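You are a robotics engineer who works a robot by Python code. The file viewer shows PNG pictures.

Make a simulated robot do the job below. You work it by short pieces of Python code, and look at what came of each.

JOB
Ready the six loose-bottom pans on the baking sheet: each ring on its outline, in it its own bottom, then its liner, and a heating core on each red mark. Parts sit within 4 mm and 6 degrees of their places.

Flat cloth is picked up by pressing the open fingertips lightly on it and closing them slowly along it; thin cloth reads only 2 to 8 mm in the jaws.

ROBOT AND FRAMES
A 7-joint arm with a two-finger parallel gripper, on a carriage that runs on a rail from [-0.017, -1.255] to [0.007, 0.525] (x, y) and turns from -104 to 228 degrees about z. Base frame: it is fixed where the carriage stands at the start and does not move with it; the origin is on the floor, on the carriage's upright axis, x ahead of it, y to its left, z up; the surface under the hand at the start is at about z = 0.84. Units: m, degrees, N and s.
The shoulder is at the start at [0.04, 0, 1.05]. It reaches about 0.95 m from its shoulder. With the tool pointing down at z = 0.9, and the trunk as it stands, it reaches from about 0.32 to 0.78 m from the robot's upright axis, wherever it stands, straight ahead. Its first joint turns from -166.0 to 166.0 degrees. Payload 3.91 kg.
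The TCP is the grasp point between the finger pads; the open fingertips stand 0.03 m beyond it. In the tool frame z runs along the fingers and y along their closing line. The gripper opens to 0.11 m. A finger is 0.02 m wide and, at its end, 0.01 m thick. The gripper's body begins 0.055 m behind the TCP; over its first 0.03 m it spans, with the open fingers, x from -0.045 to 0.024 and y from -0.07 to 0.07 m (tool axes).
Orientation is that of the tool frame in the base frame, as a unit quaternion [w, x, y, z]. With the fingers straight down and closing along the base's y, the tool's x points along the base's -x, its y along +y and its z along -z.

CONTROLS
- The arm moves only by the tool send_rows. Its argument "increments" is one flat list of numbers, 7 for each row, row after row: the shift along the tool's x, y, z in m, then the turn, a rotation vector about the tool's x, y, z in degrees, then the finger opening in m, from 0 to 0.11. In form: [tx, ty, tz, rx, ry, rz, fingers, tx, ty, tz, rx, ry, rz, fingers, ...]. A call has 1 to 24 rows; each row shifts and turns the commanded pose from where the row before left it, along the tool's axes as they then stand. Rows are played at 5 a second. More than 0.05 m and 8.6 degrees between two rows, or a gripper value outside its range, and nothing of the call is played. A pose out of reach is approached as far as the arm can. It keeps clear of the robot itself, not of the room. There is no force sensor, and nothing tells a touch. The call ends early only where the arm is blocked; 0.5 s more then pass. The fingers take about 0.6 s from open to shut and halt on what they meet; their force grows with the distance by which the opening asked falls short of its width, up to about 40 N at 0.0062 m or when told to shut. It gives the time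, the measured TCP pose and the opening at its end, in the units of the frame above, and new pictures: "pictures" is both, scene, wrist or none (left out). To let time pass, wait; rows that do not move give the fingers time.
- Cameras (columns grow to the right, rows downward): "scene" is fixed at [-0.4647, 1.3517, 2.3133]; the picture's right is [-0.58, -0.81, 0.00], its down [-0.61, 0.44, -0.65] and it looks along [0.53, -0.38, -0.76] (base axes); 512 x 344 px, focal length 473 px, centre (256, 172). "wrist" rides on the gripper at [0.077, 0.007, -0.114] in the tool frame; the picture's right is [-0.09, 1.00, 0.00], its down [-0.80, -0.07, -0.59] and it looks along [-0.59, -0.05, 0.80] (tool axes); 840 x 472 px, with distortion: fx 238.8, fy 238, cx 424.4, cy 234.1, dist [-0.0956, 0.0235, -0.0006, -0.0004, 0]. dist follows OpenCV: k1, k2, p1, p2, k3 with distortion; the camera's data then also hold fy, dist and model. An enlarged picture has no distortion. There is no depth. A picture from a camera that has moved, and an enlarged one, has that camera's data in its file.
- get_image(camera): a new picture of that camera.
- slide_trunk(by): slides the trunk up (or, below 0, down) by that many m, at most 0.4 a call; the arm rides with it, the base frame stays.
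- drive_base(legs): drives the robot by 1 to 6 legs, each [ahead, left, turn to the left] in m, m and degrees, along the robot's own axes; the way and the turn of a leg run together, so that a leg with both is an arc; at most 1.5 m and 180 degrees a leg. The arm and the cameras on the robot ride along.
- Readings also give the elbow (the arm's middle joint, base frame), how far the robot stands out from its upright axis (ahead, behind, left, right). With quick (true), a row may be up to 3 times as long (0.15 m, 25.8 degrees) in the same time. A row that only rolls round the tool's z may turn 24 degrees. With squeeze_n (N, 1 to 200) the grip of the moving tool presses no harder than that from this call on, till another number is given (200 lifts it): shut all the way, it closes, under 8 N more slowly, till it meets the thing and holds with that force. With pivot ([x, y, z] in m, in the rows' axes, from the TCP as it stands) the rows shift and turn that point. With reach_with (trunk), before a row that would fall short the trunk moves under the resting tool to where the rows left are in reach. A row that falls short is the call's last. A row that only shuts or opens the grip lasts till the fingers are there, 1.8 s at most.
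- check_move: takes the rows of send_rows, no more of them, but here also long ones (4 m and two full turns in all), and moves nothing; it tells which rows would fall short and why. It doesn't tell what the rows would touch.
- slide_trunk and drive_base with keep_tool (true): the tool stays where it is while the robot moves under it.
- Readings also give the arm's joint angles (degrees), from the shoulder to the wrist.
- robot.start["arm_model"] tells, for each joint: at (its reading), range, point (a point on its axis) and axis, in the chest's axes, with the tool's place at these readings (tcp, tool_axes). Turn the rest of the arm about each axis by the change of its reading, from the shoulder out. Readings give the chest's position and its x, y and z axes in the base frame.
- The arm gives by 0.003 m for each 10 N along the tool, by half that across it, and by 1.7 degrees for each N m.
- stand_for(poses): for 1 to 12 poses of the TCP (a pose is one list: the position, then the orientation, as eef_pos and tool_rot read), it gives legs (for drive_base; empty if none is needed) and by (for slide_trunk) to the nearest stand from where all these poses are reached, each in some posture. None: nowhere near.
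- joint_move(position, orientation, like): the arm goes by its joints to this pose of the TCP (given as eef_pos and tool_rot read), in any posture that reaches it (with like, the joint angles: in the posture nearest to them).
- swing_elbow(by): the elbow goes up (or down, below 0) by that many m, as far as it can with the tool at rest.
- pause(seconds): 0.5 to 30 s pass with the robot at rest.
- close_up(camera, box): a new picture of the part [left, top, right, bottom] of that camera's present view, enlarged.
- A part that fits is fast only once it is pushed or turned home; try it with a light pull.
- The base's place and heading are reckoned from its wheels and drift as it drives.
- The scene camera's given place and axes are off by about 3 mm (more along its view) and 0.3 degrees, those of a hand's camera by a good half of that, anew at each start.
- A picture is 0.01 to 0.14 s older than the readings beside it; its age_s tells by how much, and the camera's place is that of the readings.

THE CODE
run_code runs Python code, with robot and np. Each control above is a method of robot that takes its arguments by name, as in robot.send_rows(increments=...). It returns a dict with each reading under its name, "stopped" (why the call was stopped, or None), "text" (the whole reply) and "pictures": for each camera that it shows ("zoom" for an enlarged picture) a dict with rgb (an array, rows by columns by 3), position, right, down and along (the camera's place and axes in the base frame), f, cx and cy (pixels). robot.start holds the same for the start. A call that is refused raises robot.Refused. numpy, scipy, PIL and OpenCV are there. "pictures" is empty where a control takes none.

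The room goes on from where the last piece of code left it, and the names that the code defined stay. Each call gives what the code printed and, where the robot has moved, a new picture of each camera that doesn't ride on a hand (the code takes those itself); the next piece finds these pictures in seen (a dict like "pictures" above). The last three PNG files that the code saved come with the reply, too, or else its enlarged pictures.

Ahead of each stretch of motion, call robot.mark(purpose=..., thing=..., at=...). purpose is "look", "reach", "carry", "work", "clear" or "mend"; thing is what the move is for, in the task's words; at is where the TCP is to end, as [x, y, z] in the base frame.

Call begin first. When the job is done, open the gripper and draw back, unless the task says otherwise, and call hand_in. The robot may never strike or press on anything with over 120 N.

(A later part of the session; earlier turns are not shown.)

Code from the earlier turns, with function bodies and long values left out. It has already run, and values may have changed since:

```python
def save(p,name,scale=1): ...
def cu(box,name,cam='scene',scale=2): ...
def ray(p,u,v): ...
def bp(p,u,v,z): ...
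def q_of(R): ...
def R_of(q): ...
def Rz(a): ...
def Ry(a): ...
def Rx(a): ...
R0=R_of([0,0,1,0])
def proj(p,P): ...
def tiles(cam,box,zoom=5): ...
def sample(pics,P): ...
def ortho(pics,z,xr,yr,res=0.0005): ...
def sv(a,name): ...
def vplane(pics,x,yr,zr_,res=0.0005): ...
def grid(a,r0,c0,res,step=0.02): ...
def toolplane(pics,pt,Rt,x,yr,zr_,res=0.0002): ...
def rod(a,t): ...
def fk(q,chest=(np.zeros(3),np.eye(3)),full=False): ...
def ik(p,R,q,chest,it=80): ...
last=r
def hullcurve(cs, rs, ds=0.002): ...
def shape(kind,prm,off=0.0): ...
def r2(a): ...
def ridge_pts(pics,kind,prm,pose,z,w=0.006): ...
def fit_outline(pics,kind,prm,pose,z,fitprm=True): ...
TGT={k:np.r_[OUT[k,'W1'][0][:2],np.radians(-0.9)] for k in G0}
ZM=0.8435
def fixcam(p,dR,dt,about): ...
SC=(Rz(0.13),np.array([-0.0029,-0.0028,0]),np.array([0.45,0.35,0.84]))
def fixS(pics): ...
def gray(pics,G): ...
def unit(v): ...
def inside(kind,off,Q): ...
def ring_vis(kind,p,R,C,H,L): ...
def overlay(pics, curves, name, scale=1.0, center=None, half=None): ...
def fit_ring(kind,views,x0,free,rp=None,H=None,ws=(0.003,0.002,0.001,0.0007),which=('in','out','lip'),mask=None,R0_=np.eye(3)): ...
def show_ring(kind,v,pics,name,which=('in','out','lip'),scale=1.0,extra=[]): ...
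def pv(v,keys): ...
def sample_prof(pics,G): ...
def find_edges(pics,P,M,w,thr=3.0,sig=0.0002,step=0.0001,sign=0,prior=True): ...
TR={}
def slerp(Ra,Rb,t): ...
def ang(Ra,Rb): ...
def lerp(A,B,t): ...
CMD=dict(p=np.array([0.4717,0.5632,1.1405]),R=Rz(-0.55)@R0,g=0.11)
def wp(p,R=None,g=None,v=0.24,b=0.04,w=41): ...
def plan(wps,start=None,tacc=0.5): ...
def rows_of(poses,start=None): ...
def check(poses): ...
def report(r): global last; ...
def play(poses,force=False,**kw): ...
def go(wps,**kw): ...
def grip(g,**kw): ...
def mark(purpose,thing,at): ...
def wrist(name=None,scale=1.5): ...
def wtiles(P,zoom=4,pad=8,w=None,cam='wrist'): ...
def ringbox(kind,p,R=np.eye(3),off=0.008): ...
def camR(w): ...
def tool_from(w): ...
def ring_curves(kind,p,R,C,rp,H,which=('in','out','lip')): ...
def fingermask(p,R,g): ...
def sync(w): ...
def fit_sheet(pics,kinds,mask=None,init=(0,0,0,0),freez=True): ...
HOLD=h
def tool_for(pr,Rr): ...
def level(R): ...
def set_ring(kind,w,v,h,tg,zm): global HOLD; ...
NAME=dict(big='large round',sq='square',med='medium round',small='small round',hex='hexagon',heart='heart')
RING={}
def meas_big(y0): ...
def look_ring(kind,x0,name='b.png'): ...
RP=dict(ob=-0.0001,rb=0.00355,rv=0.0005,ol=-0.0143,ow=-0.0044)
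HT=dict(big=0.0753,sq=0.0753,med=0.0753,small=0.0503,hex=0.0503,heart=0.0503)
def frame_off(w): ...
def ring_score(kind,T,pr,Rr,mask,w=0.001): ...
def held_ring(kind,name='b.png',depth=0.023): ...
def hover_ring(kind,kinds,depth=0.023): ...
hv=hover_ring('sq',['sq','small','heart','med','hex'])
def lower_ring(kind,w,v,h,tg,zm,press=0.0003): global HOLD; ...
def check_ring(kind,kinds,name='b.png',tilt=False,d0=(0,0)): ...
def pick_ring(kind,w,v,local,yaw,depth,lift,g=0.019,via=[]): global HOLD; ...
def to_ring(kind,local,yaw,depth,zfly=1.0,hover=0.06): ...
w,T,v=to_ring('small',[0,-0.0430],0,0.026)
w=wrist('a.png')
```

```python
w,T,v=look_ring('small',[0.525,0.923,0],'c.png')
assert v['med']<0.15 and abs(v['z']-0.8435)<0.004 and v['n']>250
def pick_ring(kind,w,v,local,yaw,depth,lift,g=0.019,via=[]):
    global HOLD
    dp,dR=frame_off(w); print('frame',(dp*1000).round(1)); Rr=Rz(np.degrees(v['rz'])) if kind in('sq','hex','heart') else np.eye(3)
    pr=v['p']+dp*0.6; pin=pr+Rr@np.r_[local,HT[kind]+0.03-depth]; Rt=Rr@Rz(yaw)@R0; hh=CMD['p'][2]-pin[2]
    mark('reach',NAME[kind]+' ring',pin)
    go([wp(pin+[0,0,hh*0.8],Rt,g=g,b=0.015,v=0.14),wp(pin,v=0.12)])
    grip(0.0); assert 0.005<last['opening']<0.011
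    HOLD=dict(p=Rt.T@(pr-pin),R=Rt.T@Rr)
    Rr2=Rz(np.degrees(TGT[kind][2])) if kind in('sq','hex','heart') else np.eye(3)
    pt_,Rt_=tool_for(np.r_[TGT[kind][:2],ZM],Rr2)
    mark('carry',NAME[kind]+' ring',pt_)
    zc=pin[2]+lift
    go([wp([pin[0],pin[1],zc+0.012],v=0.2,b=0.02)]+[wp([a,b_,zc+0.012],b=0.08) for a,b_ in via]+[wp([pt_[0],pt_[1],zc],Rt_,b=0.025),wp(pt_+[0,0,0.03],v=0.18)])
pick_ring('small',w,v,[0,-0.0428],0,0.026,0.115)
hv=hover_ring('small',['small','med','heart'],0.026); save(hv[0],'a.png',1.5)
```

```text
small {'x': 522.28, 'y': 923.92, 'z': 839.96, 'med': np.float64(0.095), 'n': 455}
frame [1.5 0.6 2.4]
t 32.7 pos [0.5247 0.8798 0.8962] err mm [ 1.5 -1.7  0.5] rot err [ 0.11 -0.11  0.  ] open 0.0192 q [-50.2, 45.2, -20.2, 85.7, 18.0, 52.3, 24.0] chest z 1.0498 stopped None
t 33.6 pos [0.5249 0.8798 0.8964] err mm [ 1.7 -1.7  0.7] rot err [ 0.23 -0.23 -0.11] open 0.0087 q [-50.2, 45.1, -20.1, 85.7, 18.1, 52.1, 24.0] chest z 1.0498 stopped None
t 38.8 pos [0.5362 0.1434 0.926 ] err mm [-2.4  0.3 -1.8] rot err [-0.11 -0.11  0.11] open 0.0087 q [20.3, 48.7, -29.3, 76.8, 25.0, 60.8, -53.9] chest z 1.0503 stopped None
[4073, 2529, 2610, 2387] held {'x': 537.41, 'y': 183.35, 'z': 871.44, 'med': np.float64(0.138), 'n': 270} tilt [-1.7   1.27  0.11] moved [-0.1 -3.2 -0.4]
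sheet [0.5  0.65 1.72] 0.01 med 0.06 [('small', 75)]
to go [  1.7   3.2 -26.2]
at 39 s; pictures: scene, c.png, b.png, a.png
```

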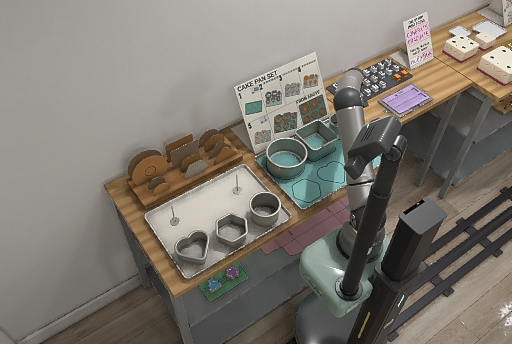

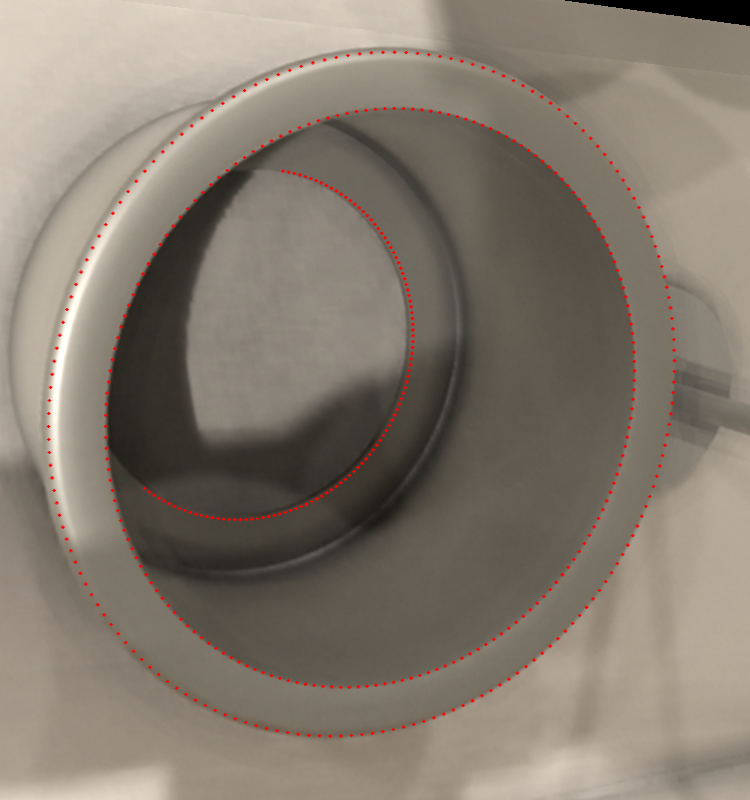

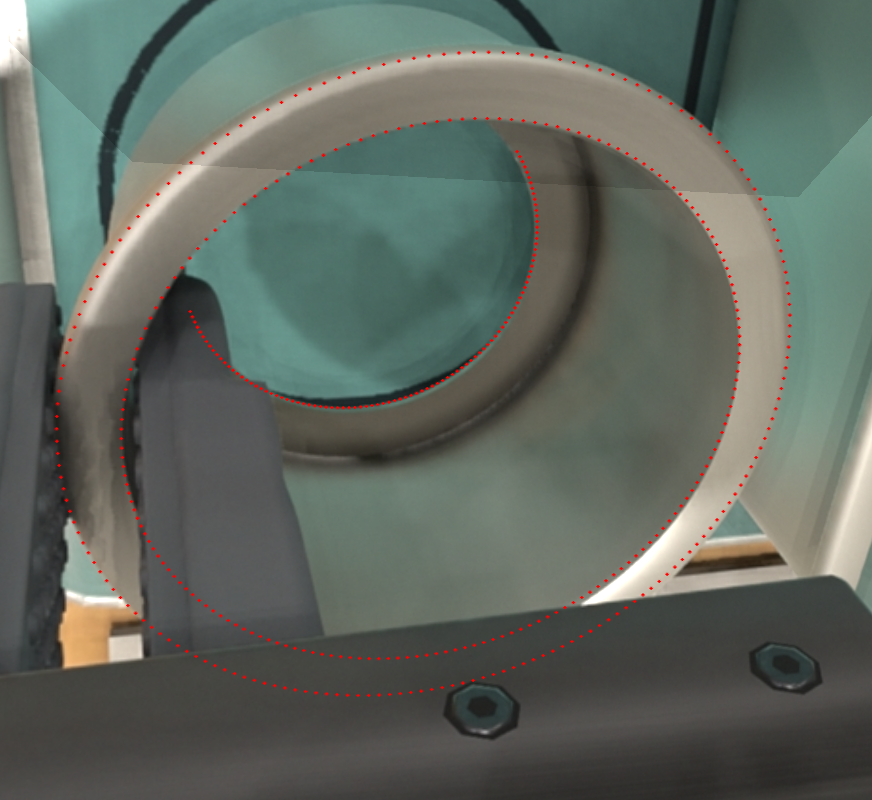

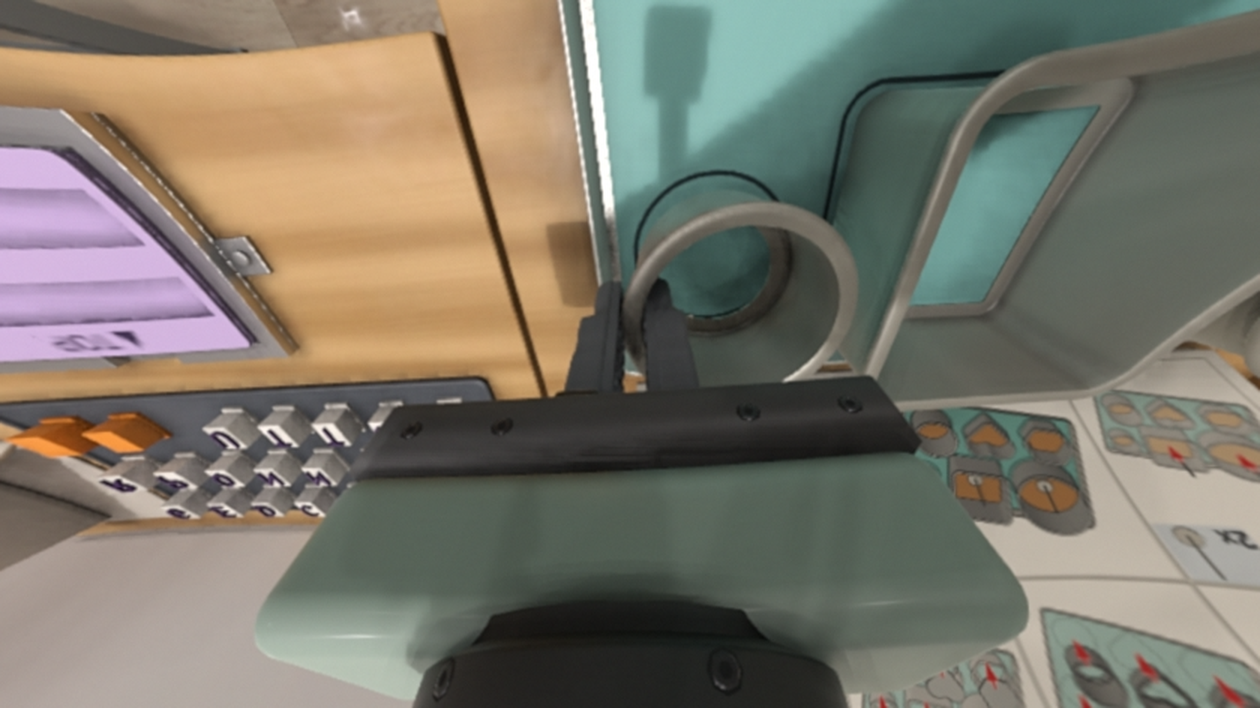

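```python
w,v,h,tg,zm=hv
zm2=zm-0.0012
lower_ring('small',w,v,h,tg,zm2,press=0.0)
_=check_ring('small',['small'],'a.png',tilt=True)
```

```text
t 39.8 pos [0.5388 0.1451 0.8982] err mm [-0.3  0.4 -1. ] rot err [-0.04  0.08  0.04] open 0.0087 q [22.0, 50.7, -27.1, 77.1, 27.1, 58.6, -55.4] chest z 1.0503 stopped None
sheet [-0.09  0.02  0.91] 0.4 med 0.07 [('small', 74)]
small off outline mm [ 2.71 -0.83] deg 0.0 z -0.0 {'rx': -0.33, 'ry': 0.01, 'med': np.float64(0.133), 'n': 270} rel tool [  1.2  40.9 -53.4]
at 40 s; pictures: scene, a.png
```

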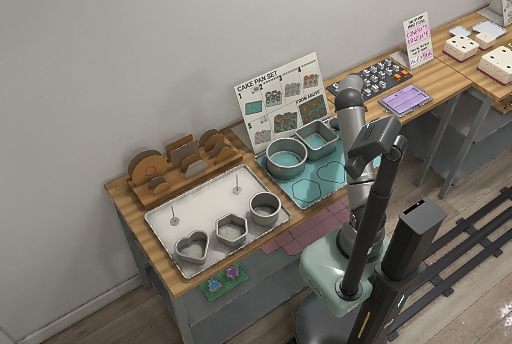

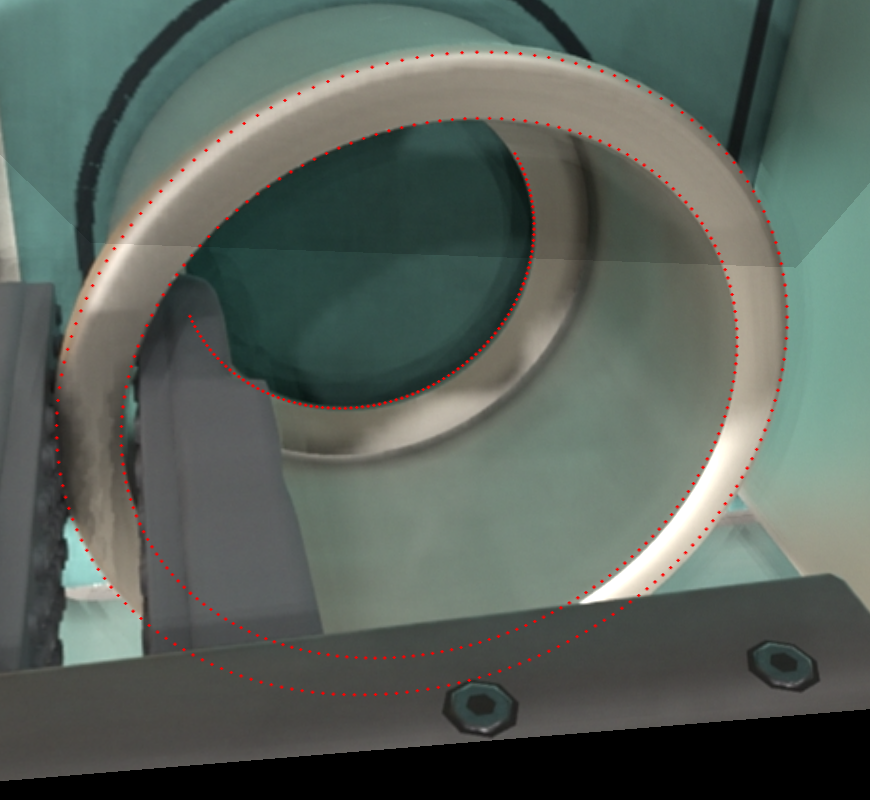

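```python
w,TS,v=check_ring('small',['small','sq'],'b.png',tilt=True)
sv(grid(ortho(TS,ZM,(0.44,0.60),(0.12,0.30),0.0002)*1.3,0.60,0.30,0.0002,0.01),'a.png')
Sx=fixS(wtiles(ringbox('small',np.r_[TGT['small'][:2],ZM]),6,cam='scene'))
v2=fit_ring('small',[Sx],np.r_[TGT['small'][:2],ZM],['x','y'],ws=(0.003,0.002,0.001)); print(pv(v2,['x','y']),TGT['small']); show_ring('small',v2,Sx,'c.png')
```

```text
sheet [ 1.19  0.66 -0.92] 0.09 med 0.07 [('small', 73), ('sq', 29)]
small off outline mm [ 2.36 -0.87] deg 0.0 z 1.6 {'rx': -0.29, 'ry': 0.05, 'med': np.float64(0.122), 'n': 270} rel tool [  1.3  41.  -53.6]
{'x': 537.19, 'y': 187.73, 'med': np.float64(0.396), 'n': 123} [ 0.5386144   0.18590143 -0.01570796]
at 40 s; pictures: b.png, a.png, c.png
```

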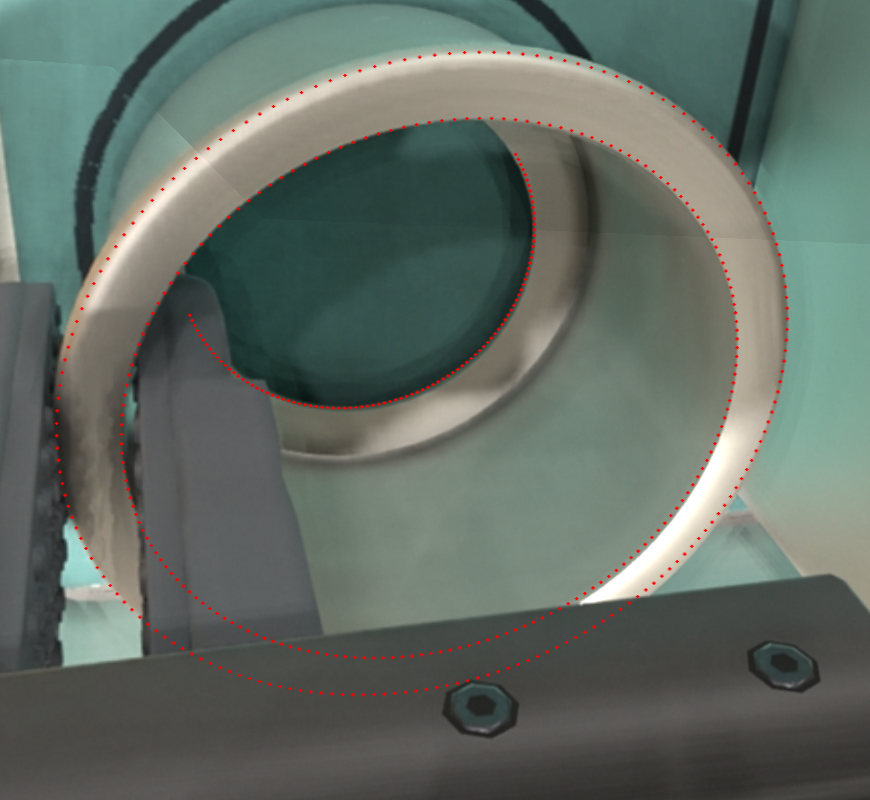

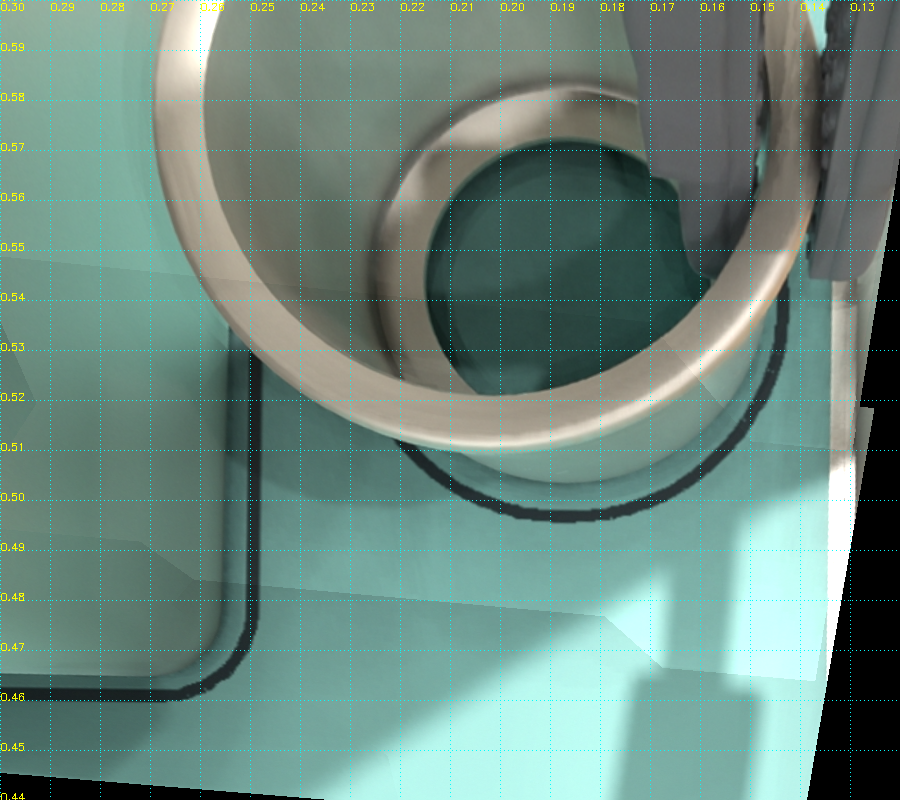

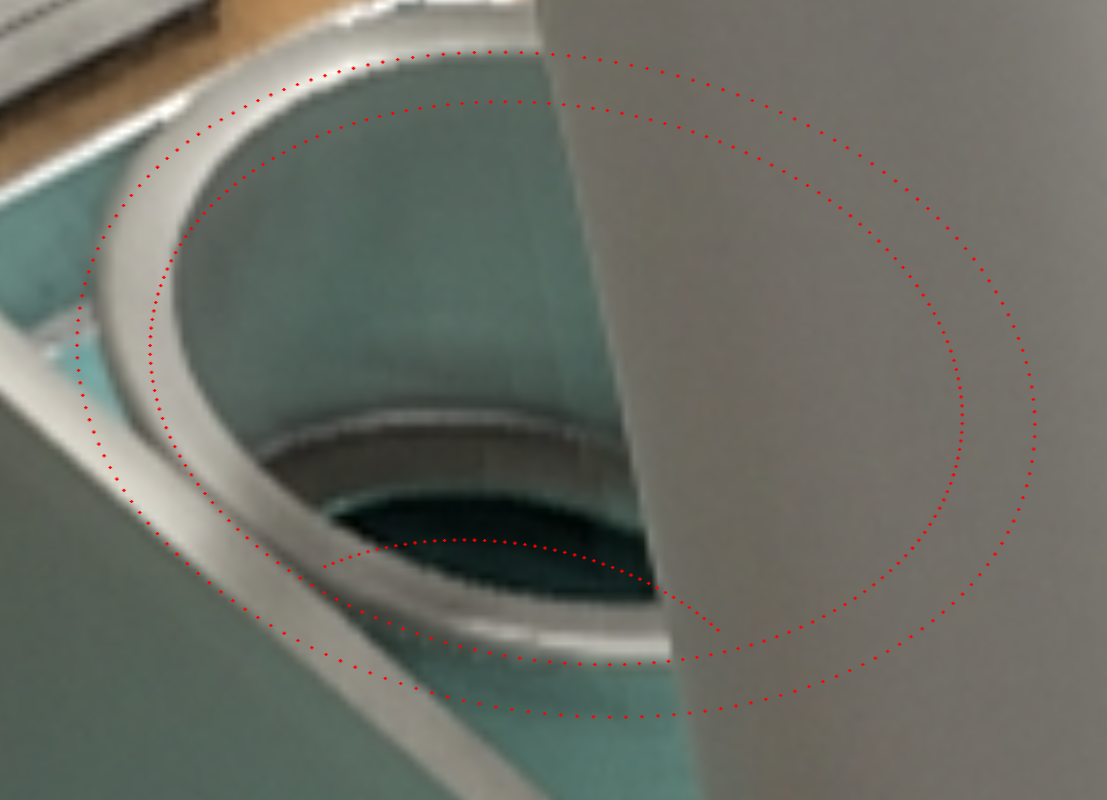

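```python
go([wp(CMD['p']+[-0.0026,0.0005,-0.0012],v=0.02)])
mark('clear','small round ring',CMD['p']+[0,0,0.05])
grip(0.016)
w,TS,v=check_ring('small',['small','sq'],'b.png')
sv(grid(ortho(TS,ZM,(0.44,0.60),(0.12,0.30),0.0002)*1.3,0.60,0.30,0.0002,0.01),'a.png')
```

```text
t 40.4 pos [0.537  0.1441 0.8962] err mm [ 0.5 -1.1 -1.8] rot err [-0.04  0.08  0.04] open 0.0087 q [22.1, 50.4, -27.0, 77.9, 27.1, 58.1, -55.8] chest z 1.0503 stopped None
t 41.0 pos [0.537  0.1442 0.8963] err mm [ 0.5 -1.  -1.7] rot err [-0.04  0.08  0.04] open 0.0153 q [22.1, 50.4, -27.0, 77.9, 27.1, 58.1, -55.8] chest z 1.0503 stopped None
sheet [-0.9   2.24 -1.41] 0.17 med 0.07 [('small', 67), ('sq', 23)]
small off outline mm [-1.07 -1.4 ] deg 0.0 z 0.0 {'rx': 0.0, 'ry': 0.0, 'med': np.float64(0.242), 'n': 262} rel tool [  0.9  40.2 -53.8]
at 41 s; pictures: scene, b.png, a.png
```

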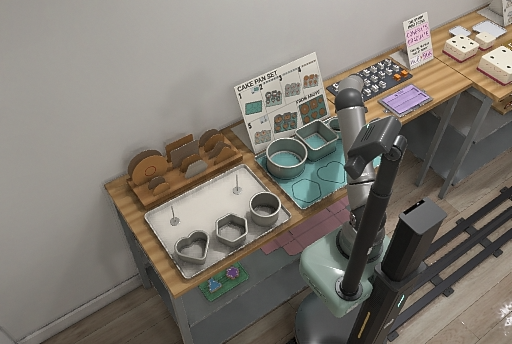

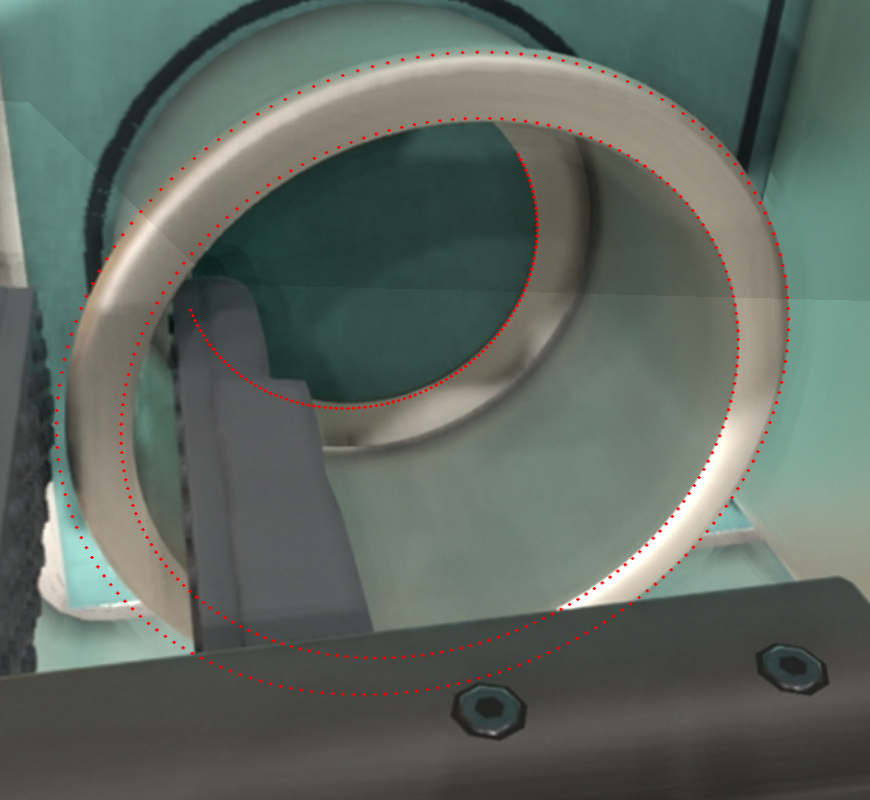

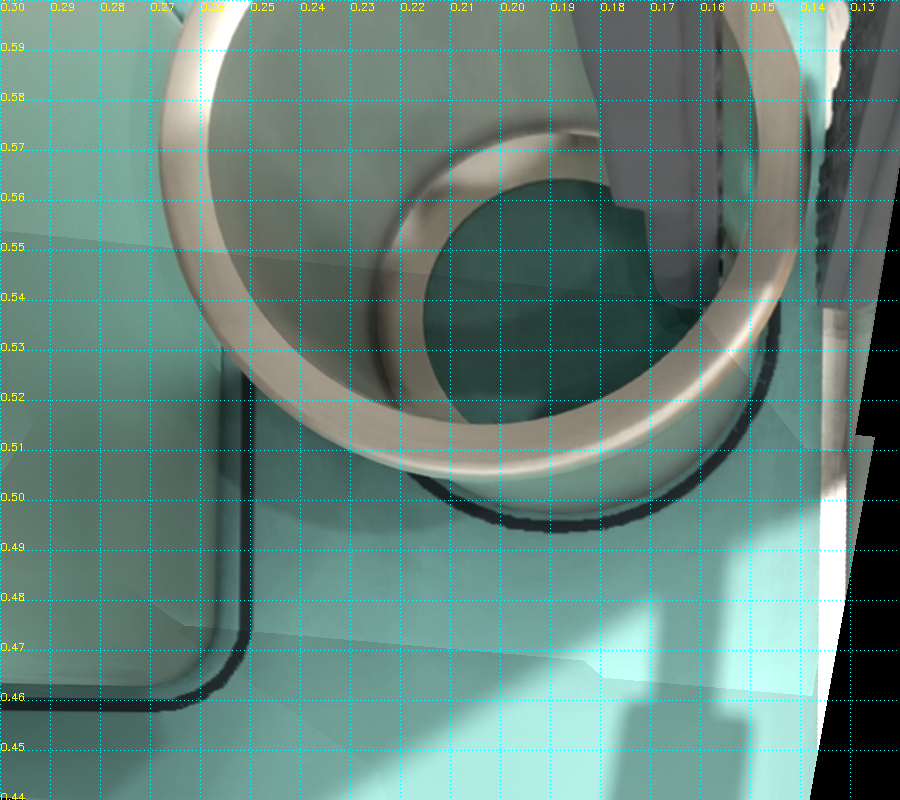

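```python
m=fingermask(*tool_from(w),last['opening']); fr=['x','y','H','ob','rb','rv','ol']
v2=fit_ring('small',[TS],v['p'],fr,ws=(0.002,0.001,0.0006),mask=m); print(pv(v2,fr),v['p'])
loc=0.0543*np.array([0.5,-0.866])
w,T,v=to_ring('hex',loc,30,0.026,zfly=0.995)
assert v['med']<0.15 and abs(v['z']-0.8435)<0.005 and v['n']>200
pick_ring('hex',w,v,loc,30,0.026,0.095,via=[(0.385,0.62)])
hv=hover_ring('hex',['hex','heart','med','big'],0.026); save(hv[0],'a.png',1.5)
```

```text
{'x': 536.92, 'y': 187.73, 'H': 49.62, 'ob': -0.68, 'rb': 3.6, 'rv': -0.0, 'ol': -15.05, 'med': np.float64(0.03), 'n': 306} [0.53714219 0.18700592 0.84208821]
t 45.5 pos [0.3912 0.8097 0.9577] err mm [ 1.3 -1.4 -0.1] rot err [-0.11 -0.03  0.02] open 0.0195 q [-49.1, 20.4, -10.7, 115.7, 5.2, 44.5, 5.4] chest z 1.0503 stopped None
hex {'x': 364.73, 'y': 858.33, 'rz': -0.62, 'z': 841.33, 'med': np.float64(0.112), 'n': 374}
frame [-0.3  1.3 -0.3]
t 46.8 pos [0.3915 0.8119 0.8947] err mm [ 0.3  0.1 -0.8] rot err [-0.11 -0.03 -0.05] open 0.0195 q [-47.6, 27.5, -9.0, 117.3, 7.0, 35.8, 4.0] chest z 1.0503 stopped None
t 47.3 pos [0.3915 0.8121 0.8949] err mm [ 0.3  0.3 -0.6] rot err [0.08 0.14 0.06] open 0.0073 q [-47.4, 27.4, -8.9, 117.3, 7.2, 35.8, 3.8] chest z 1.0503 stopped None
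t 50.5 pos [0.3895 0.4529 0.9257] err mm [-0.9 -1.5 -2.1] rot err [-0.22 -0.06  0.33] open 0.0071 q [-16.6, 14.8, -30.9, 133.9, 13.3, 33.9, -54.4] chest z 1.0501 stopped None
[3721, 3023, 3721, 2898] held {'x': 362.53, 'y': 495.98, 'z': 871.87, 'med': np.float64(0.093), 'n': 250} tilt [-2.97 -0.43 -0.34] moved [-0.3 -4.3  0.2]
sheet [-0.45 -0.51 -0.55] -0.02 med 0.1 [('hex', 33), ('heart', 162), ('med', 78), ('big', 14)]
to go [  1.1   5.4 -28.9]
at 51 s; pictures: scene, b.png, a.png
```

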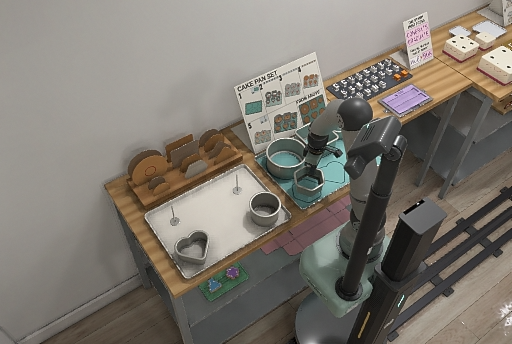

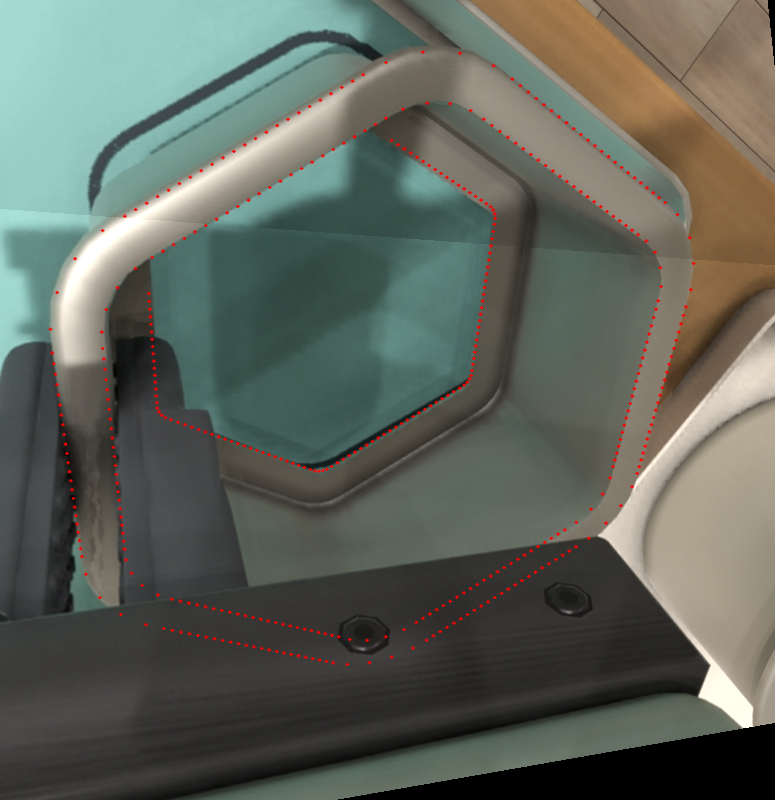

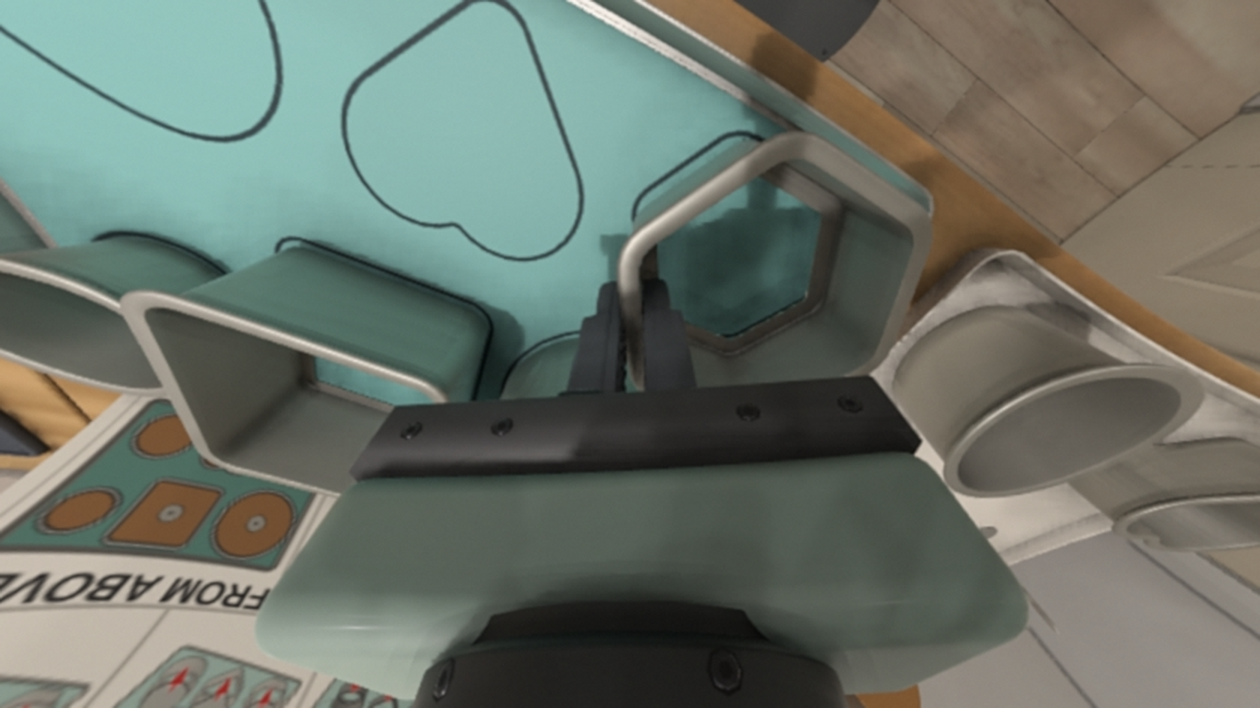

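```python
DL=dict(big=0.0,sq=0.00045,med=0.0008,small=0.00065,hex=0.00055,heart=0.0005)
RP0=dict(RP)
def use(kind):
    RP.update(ob=RP0['ob']-DL[kind],ol=RP0['ol']-DL[kind],ow=RP0['ow']-DL[kind])
HT.update(small=0.050,hex=0.050,heart=0.050)
use('hex')
hv=hover_ring('hex',['hex','heart','med','big'],0.026)
lower_ring('hex',*hv,press=0.0002)
_=check_ring('hex',['hex','heart','med','big'],'a.png',tilt=True)
```

```text
[3837, 3285, 3837, 3171] held {'x': 362.26, 'y': 495.48, 'z': 873.27, 'med': np.float64(0.105), 'n': 262} tilt [-2.78 -0.6  -0.38] moved [-0.6 -4.8  1.6]
sheet [-0.45 -0.51 -0.55] -0.02 med 0.09 [('hex', 33), ('heart', 162), ('med', 78), ('big', 15)]
to go [  1.4   5.9 -30.3]
t 51.7 pos [0.3888 0.458  0.8955] err mm [-3.1  0.5  0.6] rot err [-0.34  0.18  0.02] open 0.0071 q [-11.5, 19.8, -26.4, 134.2, 21.0, 31.1, -61.5] chest z 1.0502 stopped None
sheet [ 0.04  0.47 -0.65] 0.04 med 0.09 [('hex', 31), ('heart', 147), ('med', 49), ('big', 15)]
hex off outline mm [-1.43  1.56] deg -0.08 z 1.1 {'rx': 0.27, 'ry': -0.22, 'med': np.float64(0.039), 'n': 266} rel tool [-27.3  45.6 -50.6]
at 52 s; pictures: scene, b.png, a.png
```

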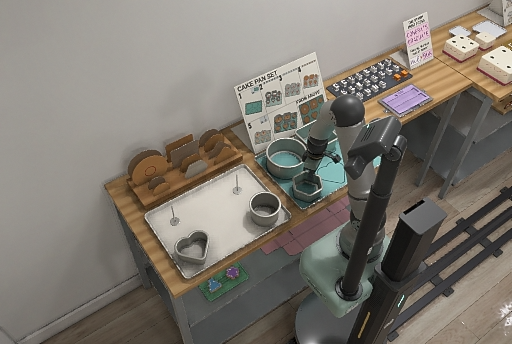

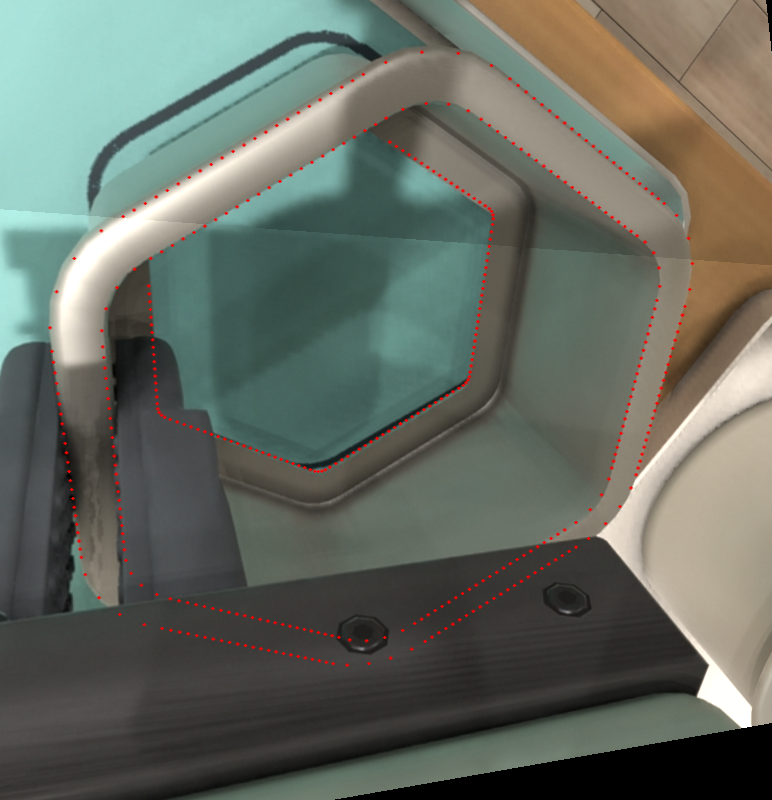

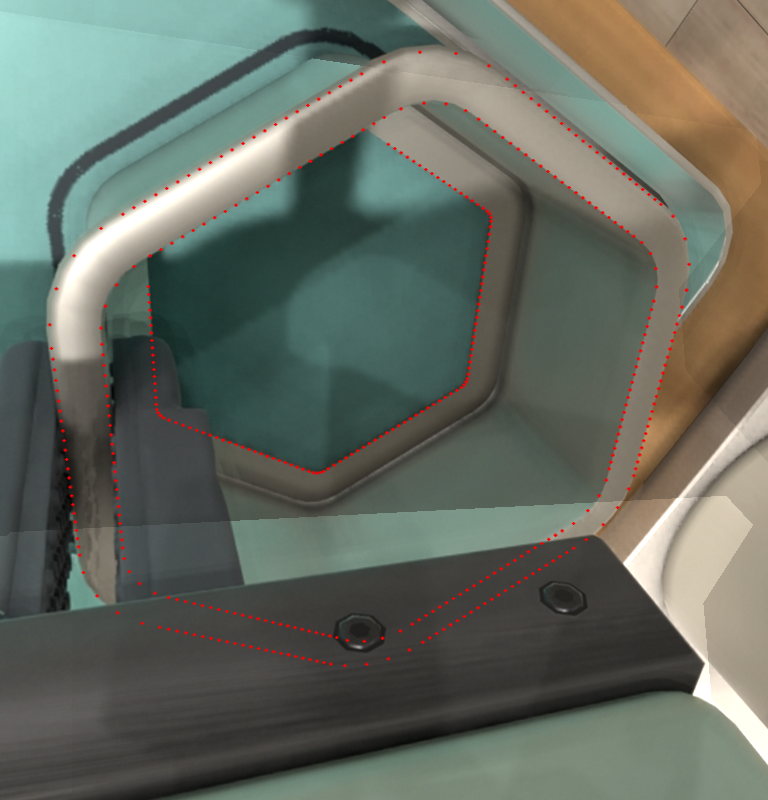

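```python
def finish_ring(kind,kinds,dz):
    d=RING[kind][:2]-TGT[kind][:2]
    go([wp(CMD['p']+np.r_[-d*0.9,-dz-0.0003],v=0.02)])
    mark('clear',NAME[kind]+' ring',CMD['p']+[0,0,0.05])
    grip(0.016)
    return check_ring(kind,kinds,'c.png')
_=finish_ring('hex',['hex','heart','med','big'],0.001)
assert np.linalg.norm(RING['hex'][:2]-TGT['hex'][:2])<0.002
use('heart'); loc=np.array([0.014,-0.0248-0.0363])
w,T,v=to_ring('heart',loc,0,0.026,zfly=0.985); save(w,'a.png',1.5)
```

```text
t 52.3 pos [0.3924 0.4573 0.8947] err mm [-0.8  1.2  1.1] rot err [0.24 0.21 0.01] open 0.0071 q [-10.8, 20.0, -26.1, 133.8, 21.5, 31.6, -62.1] chest z 1.0502 stopped None
t 52.8 pos [0.3915 0.4555 0.8923] err mm [-1.7 -0.6 -1.3] rot err [-0.18 -0.01  0.01] open 0.0162 q [-10.8, 20.2, -26.0, 134.0, 21.7, 30.8, -62.2] chest z 1.05 stopped None
sheet [ 0.04 -0.62  0.69] 0.07 med 0.08 [('hex', 32), ('heart', 144), ('med', 47), ('big', 11)]
hex off outline mm [-0.29  1.02] deg -0.24 z 0.0 {'rx': 0.0, 'ry': 0.0, 'med': np.float64(0.157), 'n': 287} rel tool [-27.8  46.8 -49.3]
t 56.3 pos [0.3836 0.9465 0.9561] err mm [-0.8 -0.9 -1.4] rot err [ 0.    0.23 -0.1 ] open 0.0192 q [-61.0, 32.1, -12.6, 96.6, 8.6, 52.3, 45.3] chest z 1.0499 stopped None
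heart {'x': 372.72, 'y': 1007.54, 'rz': -0.61, 'z': 842.43, 'med': np.float64(0.119), 'n': 336}
at 56 s; pictures: scene, c.png, b.png, a.png
```

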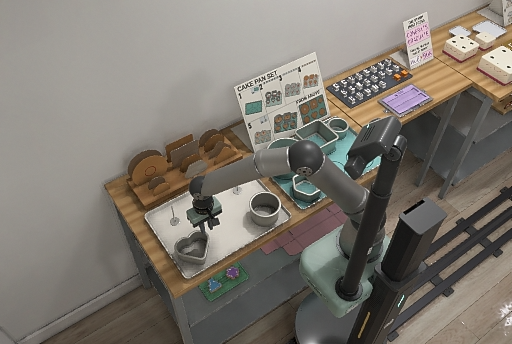

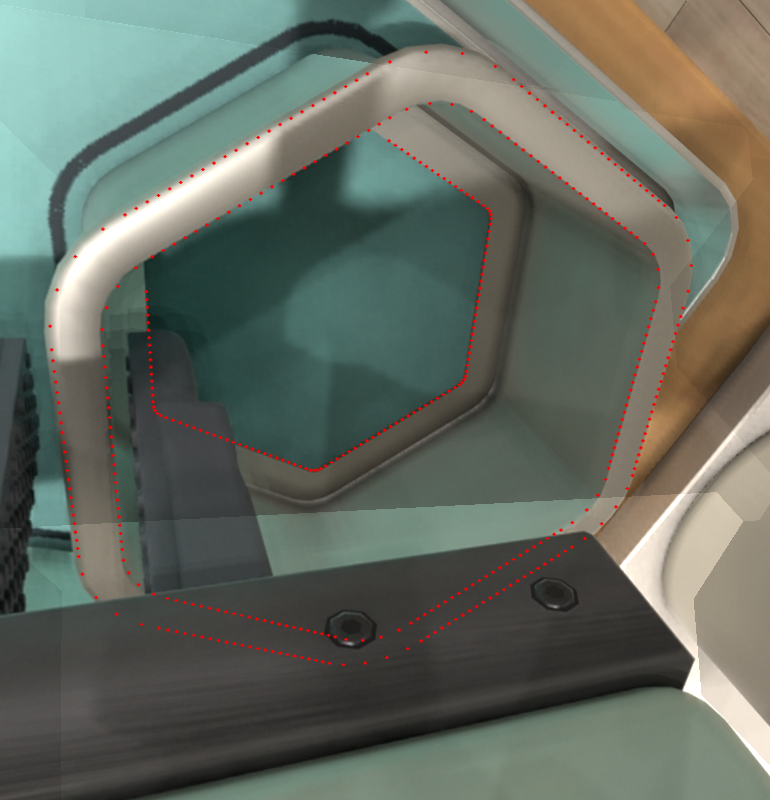

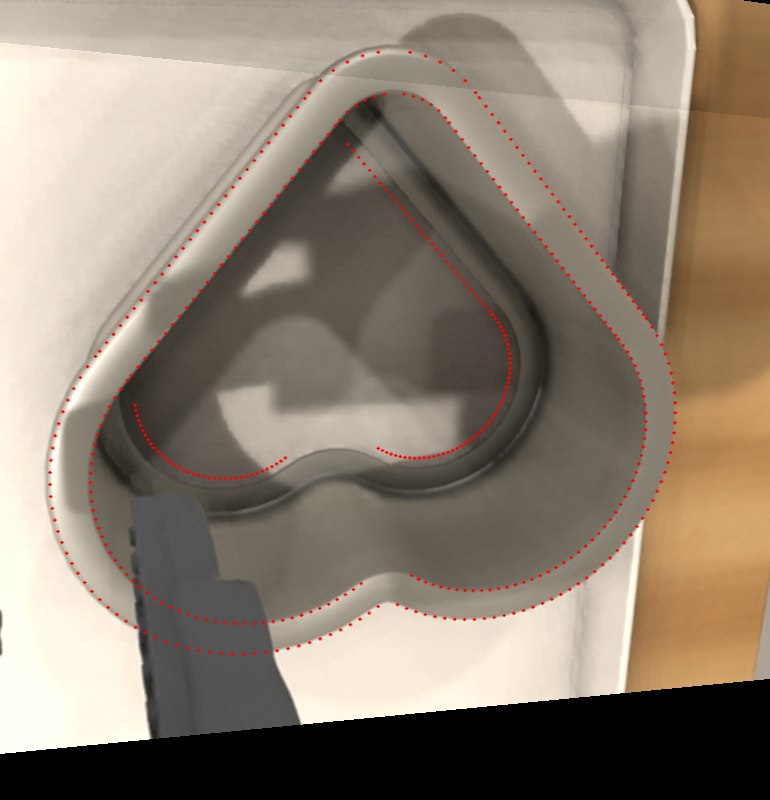

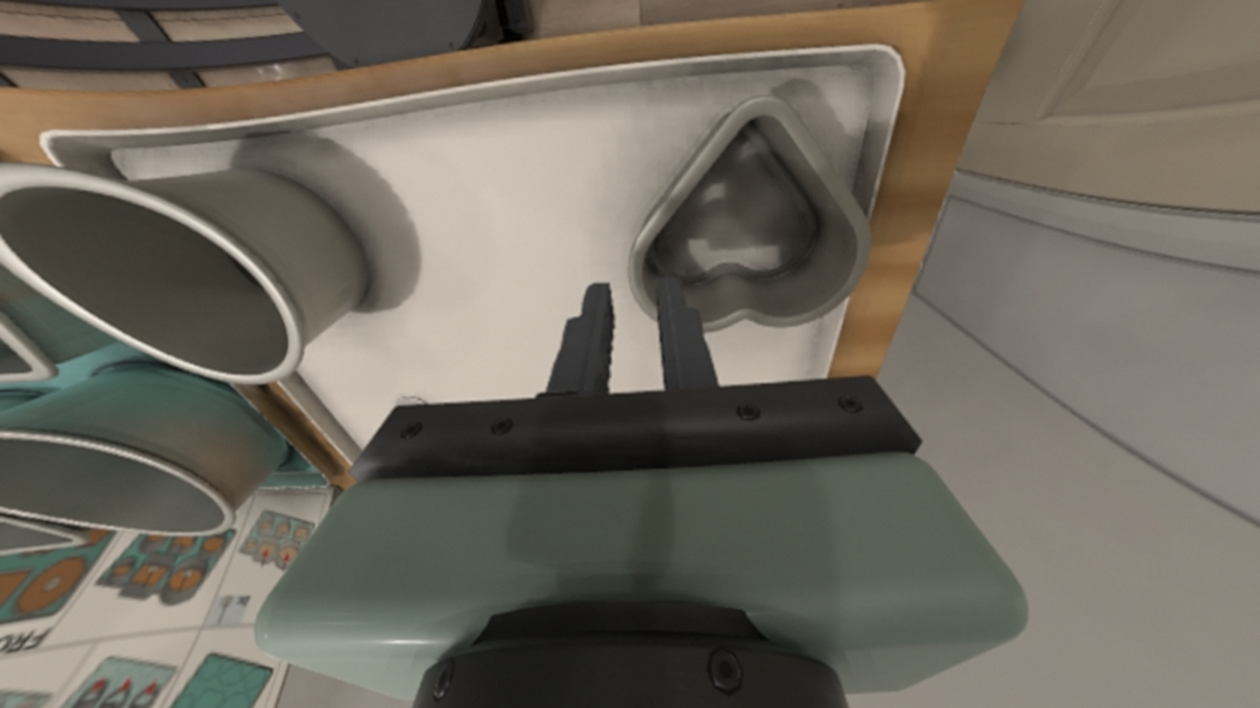

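```python
m=fingermask(*tool_from(w),last['opening']); RP['ol']=-0.0131; fr=['x','y','rz','ob','ol','H']
v2=fit_ring('heart',[T],np.r_[v['x'],v['y'],0.8425,v['rz']],fr,ws=(0.0015,0.001,0.0006),mask=m); print(pv(v2,fr))
OLK=dict(heart=v2['ol'])
def use(kind):
    RP.update(ob=RP0['ob']-DL[kind],ol=OLK.get(kind,RP0['ol']-DL[kind]),ow=RP0['ow']-DL[kind])
use('heart')
loc=np.array([0.018,-0.0248])+0.0359*np.array([0.5,-0.866])
pick_ring('heart',w,v,loc,30,0.026,0.095,via=[(0.395,0.62)])
hv=hover_ring('heart',['heart','med','hex','sq'],0.026); save(hv[0],'a.png',1.5)
```

```text
{'x': 372.2, 'y': 1007.12, 'rz': -0.66, 'ob': -0.99, 'ol': -11.99, 'H': 51.24, 'med': np.float64(0.082), 'n': 410}
frame [-0.9  0.8  1.9]
t 58.2 pos [0.4074 0.9516 0.8963] err mm [-0.1 -0.1 -1.3] rot err [-0.03  0.11  0.04] open 0.0192 q [-54.4, 39.1, -5.9, 94.4, 5.2, 47.0, 16.3] chest z 1.0499 stopped None
t 58.8 pos [0.4072 0.9515 0.8967] err mm [-0.3 -0.2 -0.9] rot err [0.16 0.28 0.04] open 0.0089 q [-54.2, 39.0, -5.8, 94.5, 5.4, 46.9, 16.1] chest z 1.0499 stopped None
t 63.2 pos [0.401  0.2983 0.9258] err mm [-1.   0.6 -1.7] rot err [-0.17  0.19  0.33] open 0.0088 q [6.4, 23.6, -30.5, 121.2, 18.2, 39.7, -78.8] chest z 1.0503 stopped None
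[3246, 4745, 2958, 4745] held {'x': 367.15, 'y': 352.52, 'z': 872.53, 'med': np.float64(0.065), 'n': 255} tilt [-1.22 -0.14 -2.09] moved [ 1.9 -1.2 -0.1]
sheet [0.3  0.31 0.81] -0.02 med 0.1 [('heart', 74), ('med', 143), ('hex', 4), ('sq', 27)]
to go [  0.1   2.  -28.2]
at 63 s; pictures: scene, b.png, a.png
```

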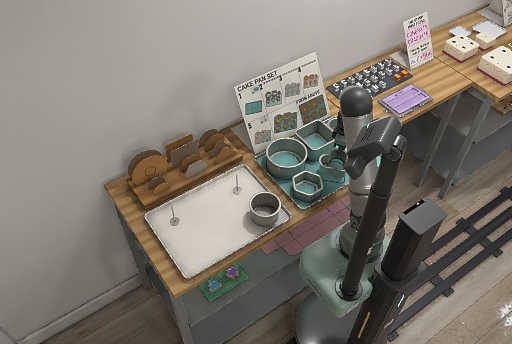

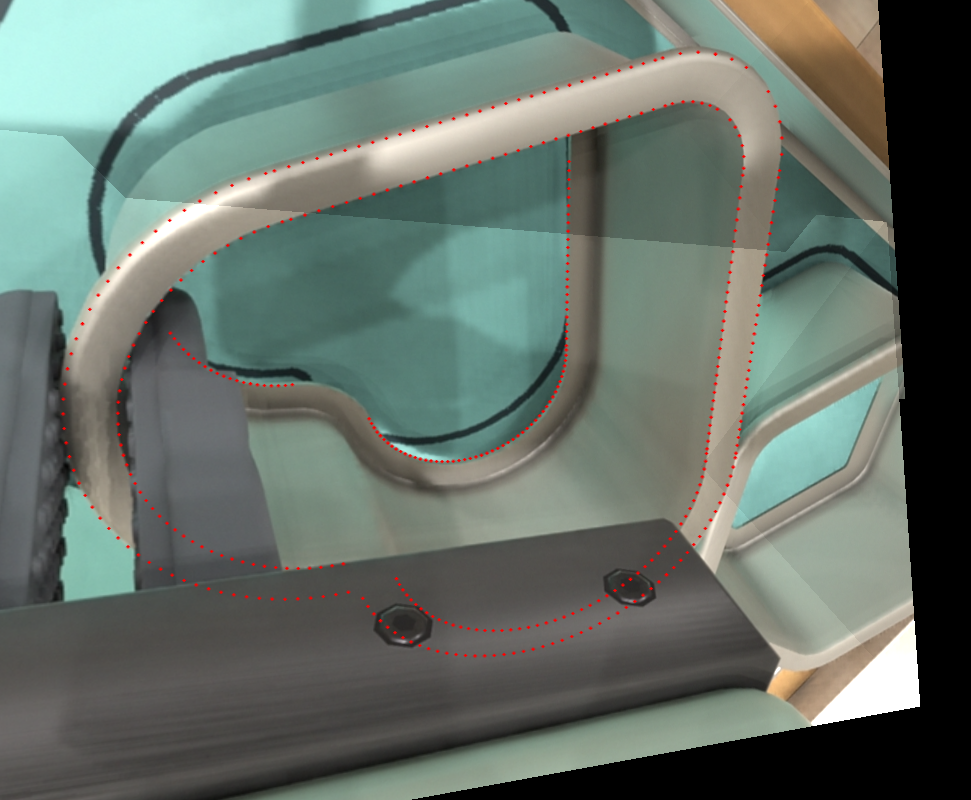

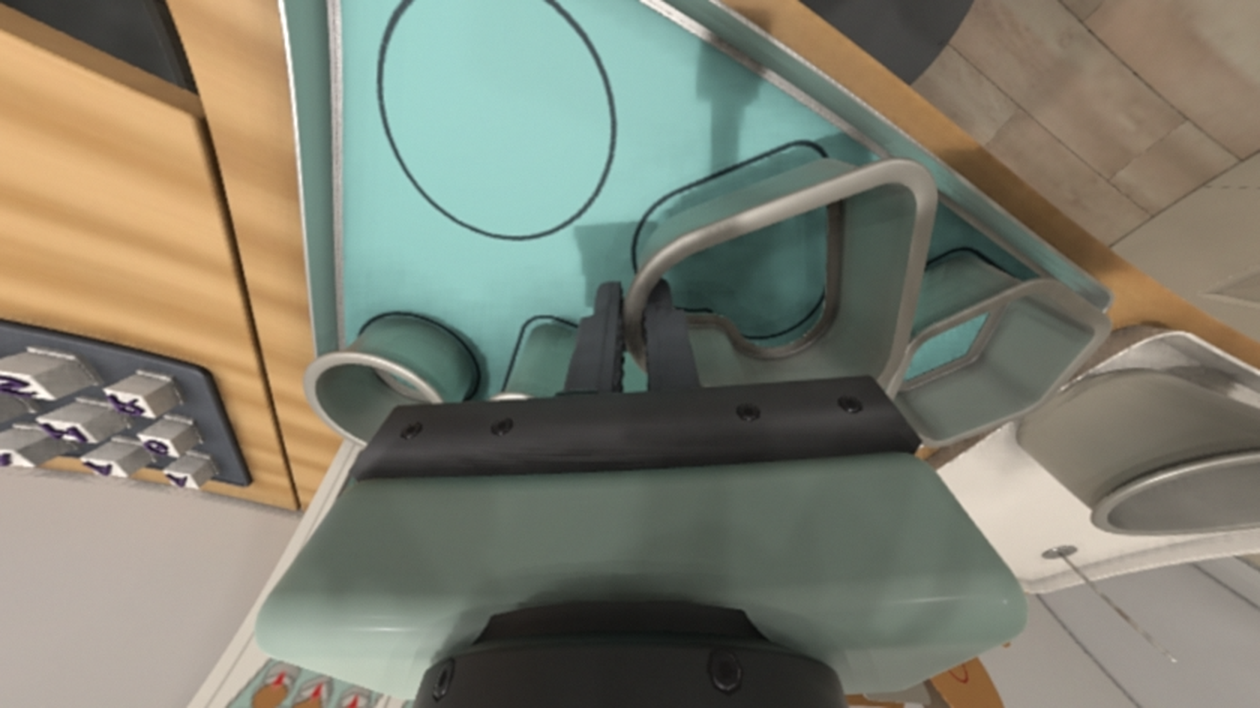

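```python
lower_ring('heart',*hv,press=0.0)
w,TS,v=check_ring('heart',['heart','med','hex','sq'],'a.png',tilt=True)
```

```text
t 64.3 pos [0.402  0.2999 0.8965] err mm [-1.3  0.7 -1.5] rot err [-0.03 -0.02 -0.23] open 0.0088 q [8.2, 27.5, -28.9, 121.4, 22.7, 37.3, -83.8] chest z 1.0507 stopped None
sheet [0.46 0.57 0.84] -0.05 med 0.09 [('heart', 36), ('med', 129), ('hex', 16), ('sq', 18)]
heart off outline mm [0.28 1.16] deg -0.22 z 0.2 {'rx': 0.62, 'ry': -0.09, 'med': np.float64(0.032), 'n': 260} rel tool [-34.5  56.4 -53.2]
at 64 s; pictures: scene, a.png
```

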